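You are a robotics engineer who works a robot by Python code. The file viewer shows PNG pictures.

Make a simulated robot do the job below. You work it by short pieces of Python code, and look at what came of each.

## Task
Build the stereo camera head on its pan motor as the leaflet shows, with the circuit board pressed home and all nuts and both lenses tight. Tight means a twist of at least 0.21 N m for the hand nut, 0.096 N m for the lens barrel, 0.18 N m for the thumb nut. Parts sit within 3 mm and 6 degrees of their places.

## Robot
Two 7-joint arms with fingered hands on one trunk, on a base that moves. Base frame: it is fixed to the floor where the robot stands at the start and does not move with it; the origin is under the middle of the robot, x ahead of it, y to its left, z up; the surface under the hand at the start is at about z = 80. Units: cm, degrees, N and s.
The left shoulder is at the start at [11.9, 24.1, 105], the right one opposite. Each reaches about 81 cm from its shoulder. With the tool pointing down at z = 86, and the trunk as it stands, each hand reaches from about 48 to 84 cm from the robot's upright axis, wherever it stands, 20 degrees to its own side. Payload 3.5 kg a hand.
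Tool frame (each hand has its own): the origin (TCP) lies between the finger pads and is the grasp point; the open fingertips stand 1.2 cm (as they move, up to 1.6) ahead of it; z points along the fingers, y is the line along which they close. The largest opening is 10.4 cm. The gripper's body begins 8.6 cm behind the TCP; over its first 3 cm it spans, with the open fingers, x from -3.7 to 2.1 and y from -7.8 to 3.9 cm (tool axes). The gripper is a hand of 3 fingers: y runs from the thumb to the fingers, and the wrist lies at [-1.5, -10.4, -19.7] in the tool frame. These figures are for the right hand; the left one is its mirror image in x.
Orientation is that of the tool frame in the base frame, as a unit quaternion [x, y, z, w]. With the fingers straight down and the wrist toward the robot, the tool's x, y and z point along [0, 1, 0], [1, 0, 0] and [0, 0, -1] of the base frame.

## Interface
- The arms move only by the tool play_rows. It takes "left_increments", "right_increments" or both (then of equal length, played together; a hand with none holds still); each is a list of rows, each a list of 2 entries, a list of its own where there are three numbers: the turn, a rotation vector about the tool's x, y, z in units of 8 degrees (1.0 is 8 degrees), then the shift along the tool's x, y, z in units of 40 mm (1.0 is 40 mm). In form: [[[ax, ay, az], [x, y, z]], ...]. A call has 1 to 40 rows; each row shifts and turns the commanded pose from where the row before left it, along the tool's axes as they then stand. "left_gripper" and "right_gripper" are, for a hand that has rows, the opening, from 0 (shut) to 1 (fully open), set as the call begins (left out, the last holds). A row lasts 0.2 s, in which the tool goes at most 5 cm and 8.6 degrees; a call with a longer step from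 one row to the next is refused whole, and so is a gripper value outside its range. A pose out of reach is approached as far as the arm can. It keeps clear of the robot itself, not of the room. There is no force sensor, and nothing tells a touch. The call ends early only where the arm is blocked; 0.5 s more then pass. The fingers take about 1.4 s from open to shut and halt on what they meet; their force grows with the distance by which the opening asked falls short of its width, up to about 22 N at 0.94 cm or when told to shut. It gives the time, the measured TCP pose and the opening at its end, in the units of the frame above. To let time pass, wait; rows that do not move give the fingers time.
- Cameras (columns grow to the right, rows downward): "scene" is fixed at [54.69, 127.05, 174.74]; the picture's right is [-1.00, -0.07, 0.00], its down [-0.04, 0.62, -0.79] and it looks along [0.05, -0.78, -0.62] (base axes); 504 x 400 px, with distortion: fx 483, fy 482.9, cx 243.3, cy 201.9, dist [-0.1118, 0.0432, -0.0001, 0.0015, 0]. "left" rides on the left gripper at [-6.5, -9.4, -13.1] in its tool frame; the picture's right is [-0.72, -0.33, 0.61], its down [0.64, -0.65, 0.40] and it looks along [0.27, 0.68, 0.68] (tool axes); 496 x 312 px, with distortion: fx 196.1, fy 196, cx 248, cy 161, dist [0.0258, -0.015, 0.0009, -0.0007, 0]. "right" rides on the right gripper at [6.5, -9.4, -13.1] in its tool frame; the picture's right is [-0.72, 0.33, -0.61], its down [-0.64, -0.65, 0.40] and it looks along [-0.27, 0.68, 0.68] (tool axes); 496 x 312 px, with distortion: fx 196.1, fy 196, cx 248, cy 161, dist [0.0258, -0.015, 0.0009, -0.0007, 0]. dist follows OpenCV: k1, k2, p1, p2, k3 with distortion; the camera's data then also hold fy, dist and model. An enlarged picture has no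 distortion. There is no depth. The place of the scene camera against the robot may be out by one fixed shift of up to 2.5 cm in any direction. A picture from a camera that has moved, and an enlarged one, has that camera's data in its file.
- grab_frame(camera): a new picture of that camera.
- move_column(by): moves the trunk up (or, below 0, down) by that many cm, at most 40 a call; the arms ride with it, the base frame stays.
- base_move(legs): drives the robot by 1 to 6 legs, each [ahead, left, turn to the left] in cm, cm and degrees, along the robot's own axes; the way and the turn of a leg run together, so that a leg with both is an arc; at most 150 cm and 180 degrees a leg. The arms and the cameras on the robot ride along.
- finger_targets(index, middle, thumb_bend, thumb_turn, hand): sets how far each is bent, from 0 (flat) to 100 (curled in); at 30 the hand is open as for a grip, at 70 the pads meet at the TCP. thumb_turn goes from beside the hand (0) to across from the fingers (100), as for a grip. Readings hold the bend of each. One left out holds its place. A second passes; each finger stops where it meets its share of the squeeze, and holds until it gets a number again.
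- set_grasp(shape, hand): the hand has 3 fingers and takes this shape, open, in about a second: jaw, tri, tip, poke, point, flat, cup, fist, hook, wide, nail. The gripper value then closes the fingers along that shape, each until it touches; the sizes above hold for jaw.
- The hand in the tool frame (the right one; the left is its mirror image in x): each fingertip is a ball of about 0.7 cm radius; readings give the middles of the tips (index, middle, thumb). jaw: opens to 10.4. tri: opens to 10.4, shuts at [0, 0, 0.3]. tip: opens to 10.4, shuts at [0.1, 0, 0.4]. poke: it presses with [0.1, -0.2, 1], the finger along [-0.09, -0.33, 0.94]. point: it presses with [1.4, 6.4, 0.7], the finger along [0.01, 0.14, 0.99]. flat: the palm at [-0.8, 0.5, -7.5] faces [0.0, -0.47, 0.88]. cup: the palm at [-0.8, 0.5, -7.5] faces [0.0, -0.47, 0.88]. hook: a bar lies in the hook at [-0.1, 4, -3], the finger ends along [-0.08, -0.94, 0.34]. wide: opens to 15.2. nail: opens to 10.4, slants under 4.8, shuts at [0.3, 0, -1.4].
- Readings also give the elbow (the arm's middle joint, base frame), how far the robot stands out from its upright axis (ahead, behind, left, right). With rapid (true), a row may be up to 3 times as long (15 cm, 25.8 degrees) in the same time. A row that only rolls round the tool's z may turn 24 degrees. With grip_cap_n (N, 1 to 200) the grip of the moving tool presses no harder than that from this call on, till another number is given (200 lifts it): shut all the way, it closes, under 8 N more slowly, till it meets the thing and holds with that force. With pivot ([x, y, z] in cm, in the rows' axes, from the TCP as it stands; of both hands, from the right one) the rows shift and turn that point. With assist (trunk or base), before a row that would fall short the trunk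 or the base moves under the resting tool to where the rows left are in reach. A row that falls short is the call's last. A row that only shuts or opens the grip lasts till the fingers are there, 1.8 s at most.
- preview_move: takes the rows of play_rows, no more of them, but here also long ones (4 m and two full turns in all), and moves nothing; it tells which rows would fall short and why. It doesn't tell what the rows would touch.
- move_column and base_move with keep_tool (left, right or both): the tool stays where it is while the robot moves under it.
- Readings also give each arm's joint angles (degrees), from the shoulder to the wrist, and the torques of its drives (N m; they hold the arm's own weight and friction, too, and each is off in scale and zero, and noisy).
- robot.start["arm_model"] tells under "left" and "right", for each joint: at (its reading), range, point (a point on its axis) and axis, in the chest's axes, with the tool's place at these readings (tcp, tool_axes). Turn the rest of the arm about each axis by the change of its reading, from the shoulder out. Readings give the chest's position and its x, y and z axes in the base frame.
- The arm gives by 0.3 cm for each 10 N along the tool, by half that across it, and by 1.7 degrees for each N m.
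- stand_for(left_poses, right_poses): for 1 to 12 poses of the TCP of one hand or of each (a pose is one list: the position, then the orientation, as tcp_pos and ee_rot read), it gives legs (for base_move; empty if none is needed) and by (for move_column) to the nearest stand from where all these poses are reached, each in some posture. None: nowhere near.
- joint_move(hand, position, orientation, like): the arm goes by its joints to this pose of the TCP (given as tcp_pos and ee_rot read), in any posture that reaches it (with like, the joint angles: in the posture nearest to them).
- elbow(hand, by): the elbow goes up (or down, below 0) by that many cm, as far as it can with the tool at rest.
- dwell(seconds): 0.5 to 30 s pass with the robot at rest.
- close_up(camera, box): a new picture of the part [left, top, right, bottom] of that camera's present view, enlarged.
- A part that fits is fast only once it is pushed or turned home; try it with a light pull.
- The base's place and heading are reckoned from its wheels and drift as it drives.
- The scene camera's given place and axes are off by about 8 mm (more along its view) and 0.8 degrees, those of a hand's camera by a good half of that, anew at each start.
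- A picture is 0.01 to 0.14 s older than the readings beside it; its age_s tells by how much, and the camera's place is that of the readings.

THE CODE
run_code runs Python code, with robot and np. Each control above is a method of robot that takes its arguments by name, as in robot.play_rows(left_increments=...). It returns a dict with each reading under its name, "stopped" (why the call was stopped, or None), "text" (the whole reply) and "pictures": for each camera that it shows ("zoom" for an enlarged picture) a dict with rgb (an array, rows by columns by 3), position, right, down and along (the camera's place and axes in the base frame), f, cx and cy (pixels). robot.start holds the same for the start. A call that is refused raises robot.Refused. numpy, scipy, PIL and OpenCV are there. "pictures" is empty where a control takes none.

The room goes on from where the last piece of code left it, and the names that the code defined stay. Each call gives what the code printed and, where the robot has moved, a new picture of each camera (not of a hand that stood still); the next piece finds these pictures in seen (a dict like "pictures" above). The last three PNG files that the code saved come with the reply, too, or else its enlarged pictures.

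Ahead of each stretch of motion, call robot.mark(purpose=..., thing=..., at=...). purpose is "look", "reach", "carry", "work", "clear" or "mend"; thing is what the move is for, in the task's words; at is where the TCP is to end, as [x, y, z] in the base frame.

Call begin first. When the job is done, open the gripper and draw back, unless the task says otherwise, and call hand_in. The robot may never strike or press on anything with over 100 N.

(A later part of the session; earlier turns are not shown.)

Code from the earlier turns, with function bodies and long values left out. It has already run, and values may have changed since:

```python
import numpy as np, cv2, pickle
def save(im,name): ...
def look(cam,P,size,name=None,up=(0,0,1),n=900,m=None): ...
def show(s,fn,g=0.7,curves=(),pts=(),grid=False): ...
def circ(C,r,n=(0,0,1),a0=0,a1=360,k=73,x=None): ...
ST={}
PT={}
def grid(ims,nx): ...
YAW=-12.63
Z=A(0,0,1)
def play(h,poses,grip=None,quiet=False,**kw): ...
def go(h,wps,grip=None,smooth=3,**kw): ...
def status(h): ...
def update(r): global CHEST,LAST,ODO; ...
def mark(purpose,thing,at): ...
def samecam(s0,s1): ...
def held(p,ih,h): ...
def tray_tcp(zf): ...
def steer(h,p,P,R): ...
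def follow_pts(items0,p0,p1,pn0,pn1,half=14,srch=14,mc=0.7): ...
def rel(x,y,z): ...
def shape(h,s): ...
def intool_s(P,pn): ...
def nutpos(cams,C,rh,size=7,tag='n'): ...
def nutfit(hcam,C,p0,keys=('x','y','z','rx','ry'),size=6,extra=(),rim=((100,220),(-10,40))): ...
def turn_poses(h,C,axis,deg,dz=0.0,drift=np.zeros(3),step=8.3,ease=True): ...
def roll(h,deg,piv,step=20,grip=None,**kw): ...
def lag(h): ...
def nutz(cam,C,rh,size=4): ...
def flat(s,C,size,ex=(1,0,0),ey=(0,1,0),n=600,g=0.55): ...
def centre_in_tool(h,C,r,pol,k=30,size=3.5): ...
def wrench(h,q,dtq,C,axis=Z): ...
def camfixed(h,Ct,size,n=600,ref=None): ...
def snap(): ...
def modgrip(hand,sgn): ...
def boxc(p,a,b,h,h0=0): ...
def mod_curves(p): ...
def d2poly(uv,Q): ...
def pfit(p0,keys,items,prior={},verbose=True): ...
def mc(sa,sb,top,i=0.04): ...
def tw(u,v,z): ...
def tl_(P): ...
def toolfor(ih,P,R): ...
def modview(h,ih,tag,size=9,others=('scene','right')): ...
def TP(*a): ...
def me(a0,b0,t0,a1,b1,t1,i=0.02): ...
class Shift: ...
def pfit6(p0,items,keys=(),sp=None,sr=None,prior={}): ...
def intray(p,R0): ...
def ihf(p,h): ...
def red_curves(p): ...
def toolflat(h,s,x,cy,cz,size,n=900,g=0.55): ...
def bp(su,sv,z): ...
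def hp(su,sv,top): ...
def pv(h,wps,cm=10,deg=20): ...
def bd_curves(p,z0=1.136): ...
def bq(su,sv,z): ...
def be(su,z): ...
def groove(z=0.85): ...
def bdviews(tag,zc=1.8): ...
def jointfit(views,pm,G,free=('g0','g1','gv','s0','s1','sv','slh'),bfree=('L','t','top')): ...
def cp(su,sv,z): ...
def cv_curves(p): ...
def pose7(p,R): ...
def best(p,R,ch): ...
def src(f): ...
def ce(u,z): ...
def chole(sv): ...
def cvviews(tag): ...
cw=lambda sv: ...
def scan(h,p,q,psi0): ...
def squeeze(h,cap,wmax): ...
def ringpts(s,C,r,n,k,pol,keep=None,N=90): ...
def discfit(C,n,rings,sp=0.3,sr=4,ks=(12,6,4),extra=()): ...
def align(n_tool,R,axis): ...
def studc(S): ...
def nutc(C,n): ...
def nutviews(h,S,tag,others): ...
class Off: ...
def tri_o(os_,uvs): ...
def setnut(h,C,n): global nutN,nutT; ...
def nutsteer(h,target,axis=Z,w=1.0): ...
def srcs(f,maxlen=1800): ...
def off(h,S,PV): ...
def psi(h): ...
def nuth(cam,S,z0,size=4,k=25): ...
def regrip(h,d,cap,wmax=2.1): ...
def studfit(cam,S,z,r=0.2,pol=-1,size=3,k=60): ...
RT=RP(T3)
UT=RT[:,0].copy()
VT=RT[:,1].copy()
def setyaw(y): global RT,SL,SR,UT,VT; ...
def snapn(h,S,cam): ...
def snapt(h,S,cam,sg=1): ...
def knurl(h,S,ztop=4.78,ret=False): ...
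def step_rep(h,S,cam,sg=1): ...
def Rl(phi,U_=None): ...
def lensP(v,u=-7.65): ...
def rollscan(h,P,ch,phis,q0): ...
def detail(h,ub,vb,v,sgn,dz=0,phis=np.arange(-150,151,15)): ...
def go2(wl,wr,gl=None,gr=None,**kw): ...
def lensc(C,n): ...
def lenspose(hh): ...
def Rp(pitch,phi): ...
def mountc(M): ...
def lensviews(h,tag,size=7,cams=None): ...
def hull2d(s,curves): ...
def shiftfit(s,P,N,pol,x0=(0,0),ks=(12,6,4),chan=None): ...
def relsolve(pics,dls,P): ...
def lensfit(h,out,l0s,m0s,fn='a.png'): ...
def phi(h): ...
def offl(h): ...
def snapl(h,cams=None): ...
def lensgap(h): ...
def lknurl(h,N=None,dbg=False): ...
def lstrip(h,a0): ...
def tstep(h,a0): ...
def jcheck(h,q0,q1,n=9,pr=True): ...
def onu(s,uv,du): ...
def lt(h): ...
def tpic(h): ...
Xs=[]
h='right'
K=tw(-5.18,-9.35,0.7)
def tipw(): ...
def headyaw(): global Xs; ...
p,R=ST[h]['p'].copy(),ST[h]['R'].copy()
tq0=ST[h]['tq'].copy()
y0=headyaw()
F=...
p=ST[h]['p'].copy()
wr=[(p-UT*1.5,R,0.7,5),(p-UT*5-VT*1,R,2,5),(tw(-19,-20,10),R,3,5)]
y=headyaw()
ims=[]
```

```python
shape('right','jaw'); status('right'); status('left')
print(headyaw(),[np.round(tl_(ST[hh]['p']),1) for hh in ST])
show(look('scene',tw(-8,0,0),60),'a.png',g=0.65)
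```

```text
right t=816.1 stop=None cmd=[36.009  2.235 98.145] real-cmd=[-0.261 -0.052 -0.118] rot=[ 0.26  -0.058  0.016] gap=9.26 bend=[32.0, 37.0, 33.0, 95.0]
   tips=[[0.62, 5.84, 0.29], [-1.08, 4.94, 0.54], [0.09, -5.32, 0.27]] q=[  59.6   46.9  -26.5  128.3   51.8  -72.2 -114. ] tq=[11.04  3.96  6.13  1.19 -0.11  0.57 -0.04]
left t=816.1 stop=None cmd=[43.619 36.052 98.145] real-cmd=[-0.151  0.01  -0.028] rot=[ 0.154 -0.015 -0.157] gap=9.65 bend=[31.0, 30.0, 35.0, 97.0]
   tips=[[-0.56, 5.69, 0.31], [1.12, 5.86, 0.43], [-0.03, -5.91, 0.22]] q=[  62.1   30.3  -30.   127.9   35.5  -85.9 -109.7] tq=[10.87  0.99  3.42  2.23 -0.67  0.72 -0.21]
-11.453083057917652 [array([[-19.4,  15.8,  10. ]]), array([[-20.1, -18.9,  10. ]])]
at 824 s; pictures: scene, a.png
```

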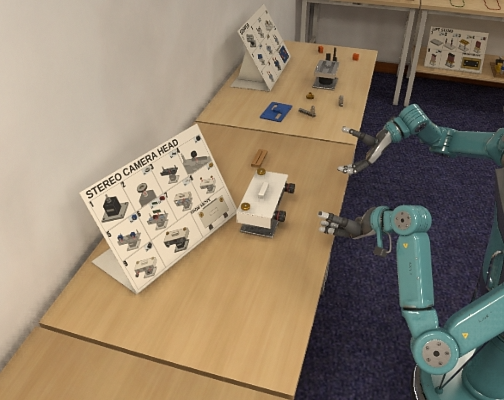

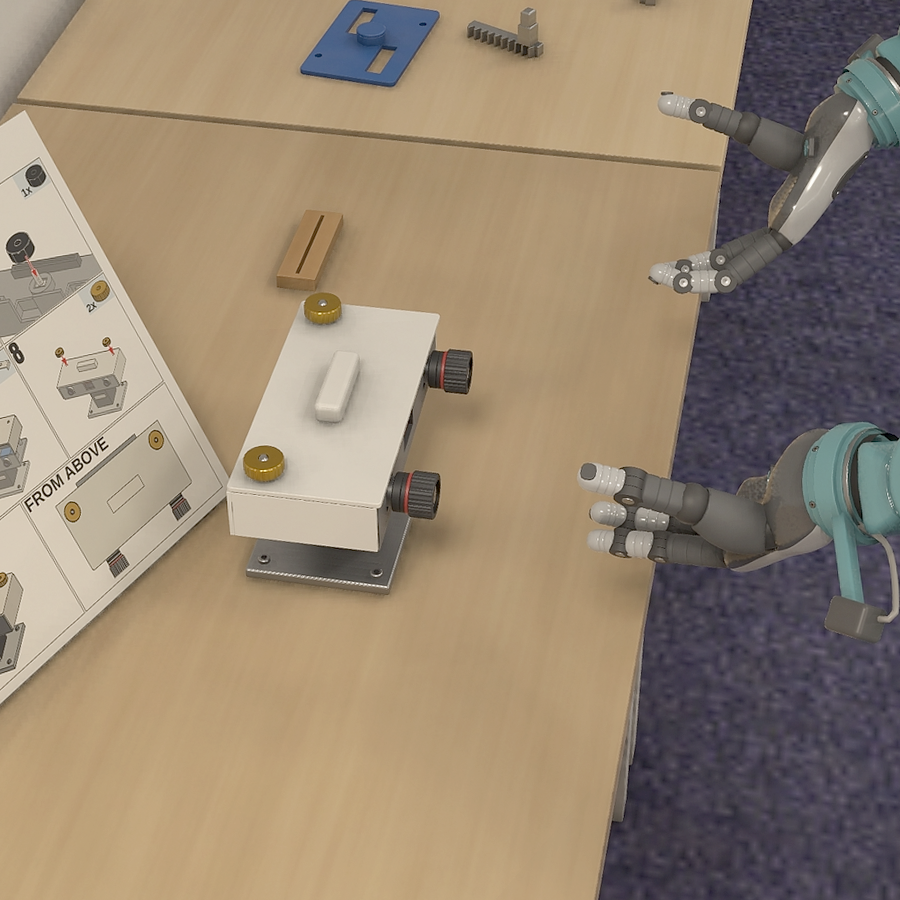

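Request:
hand_in()

```text
Handed in.
```

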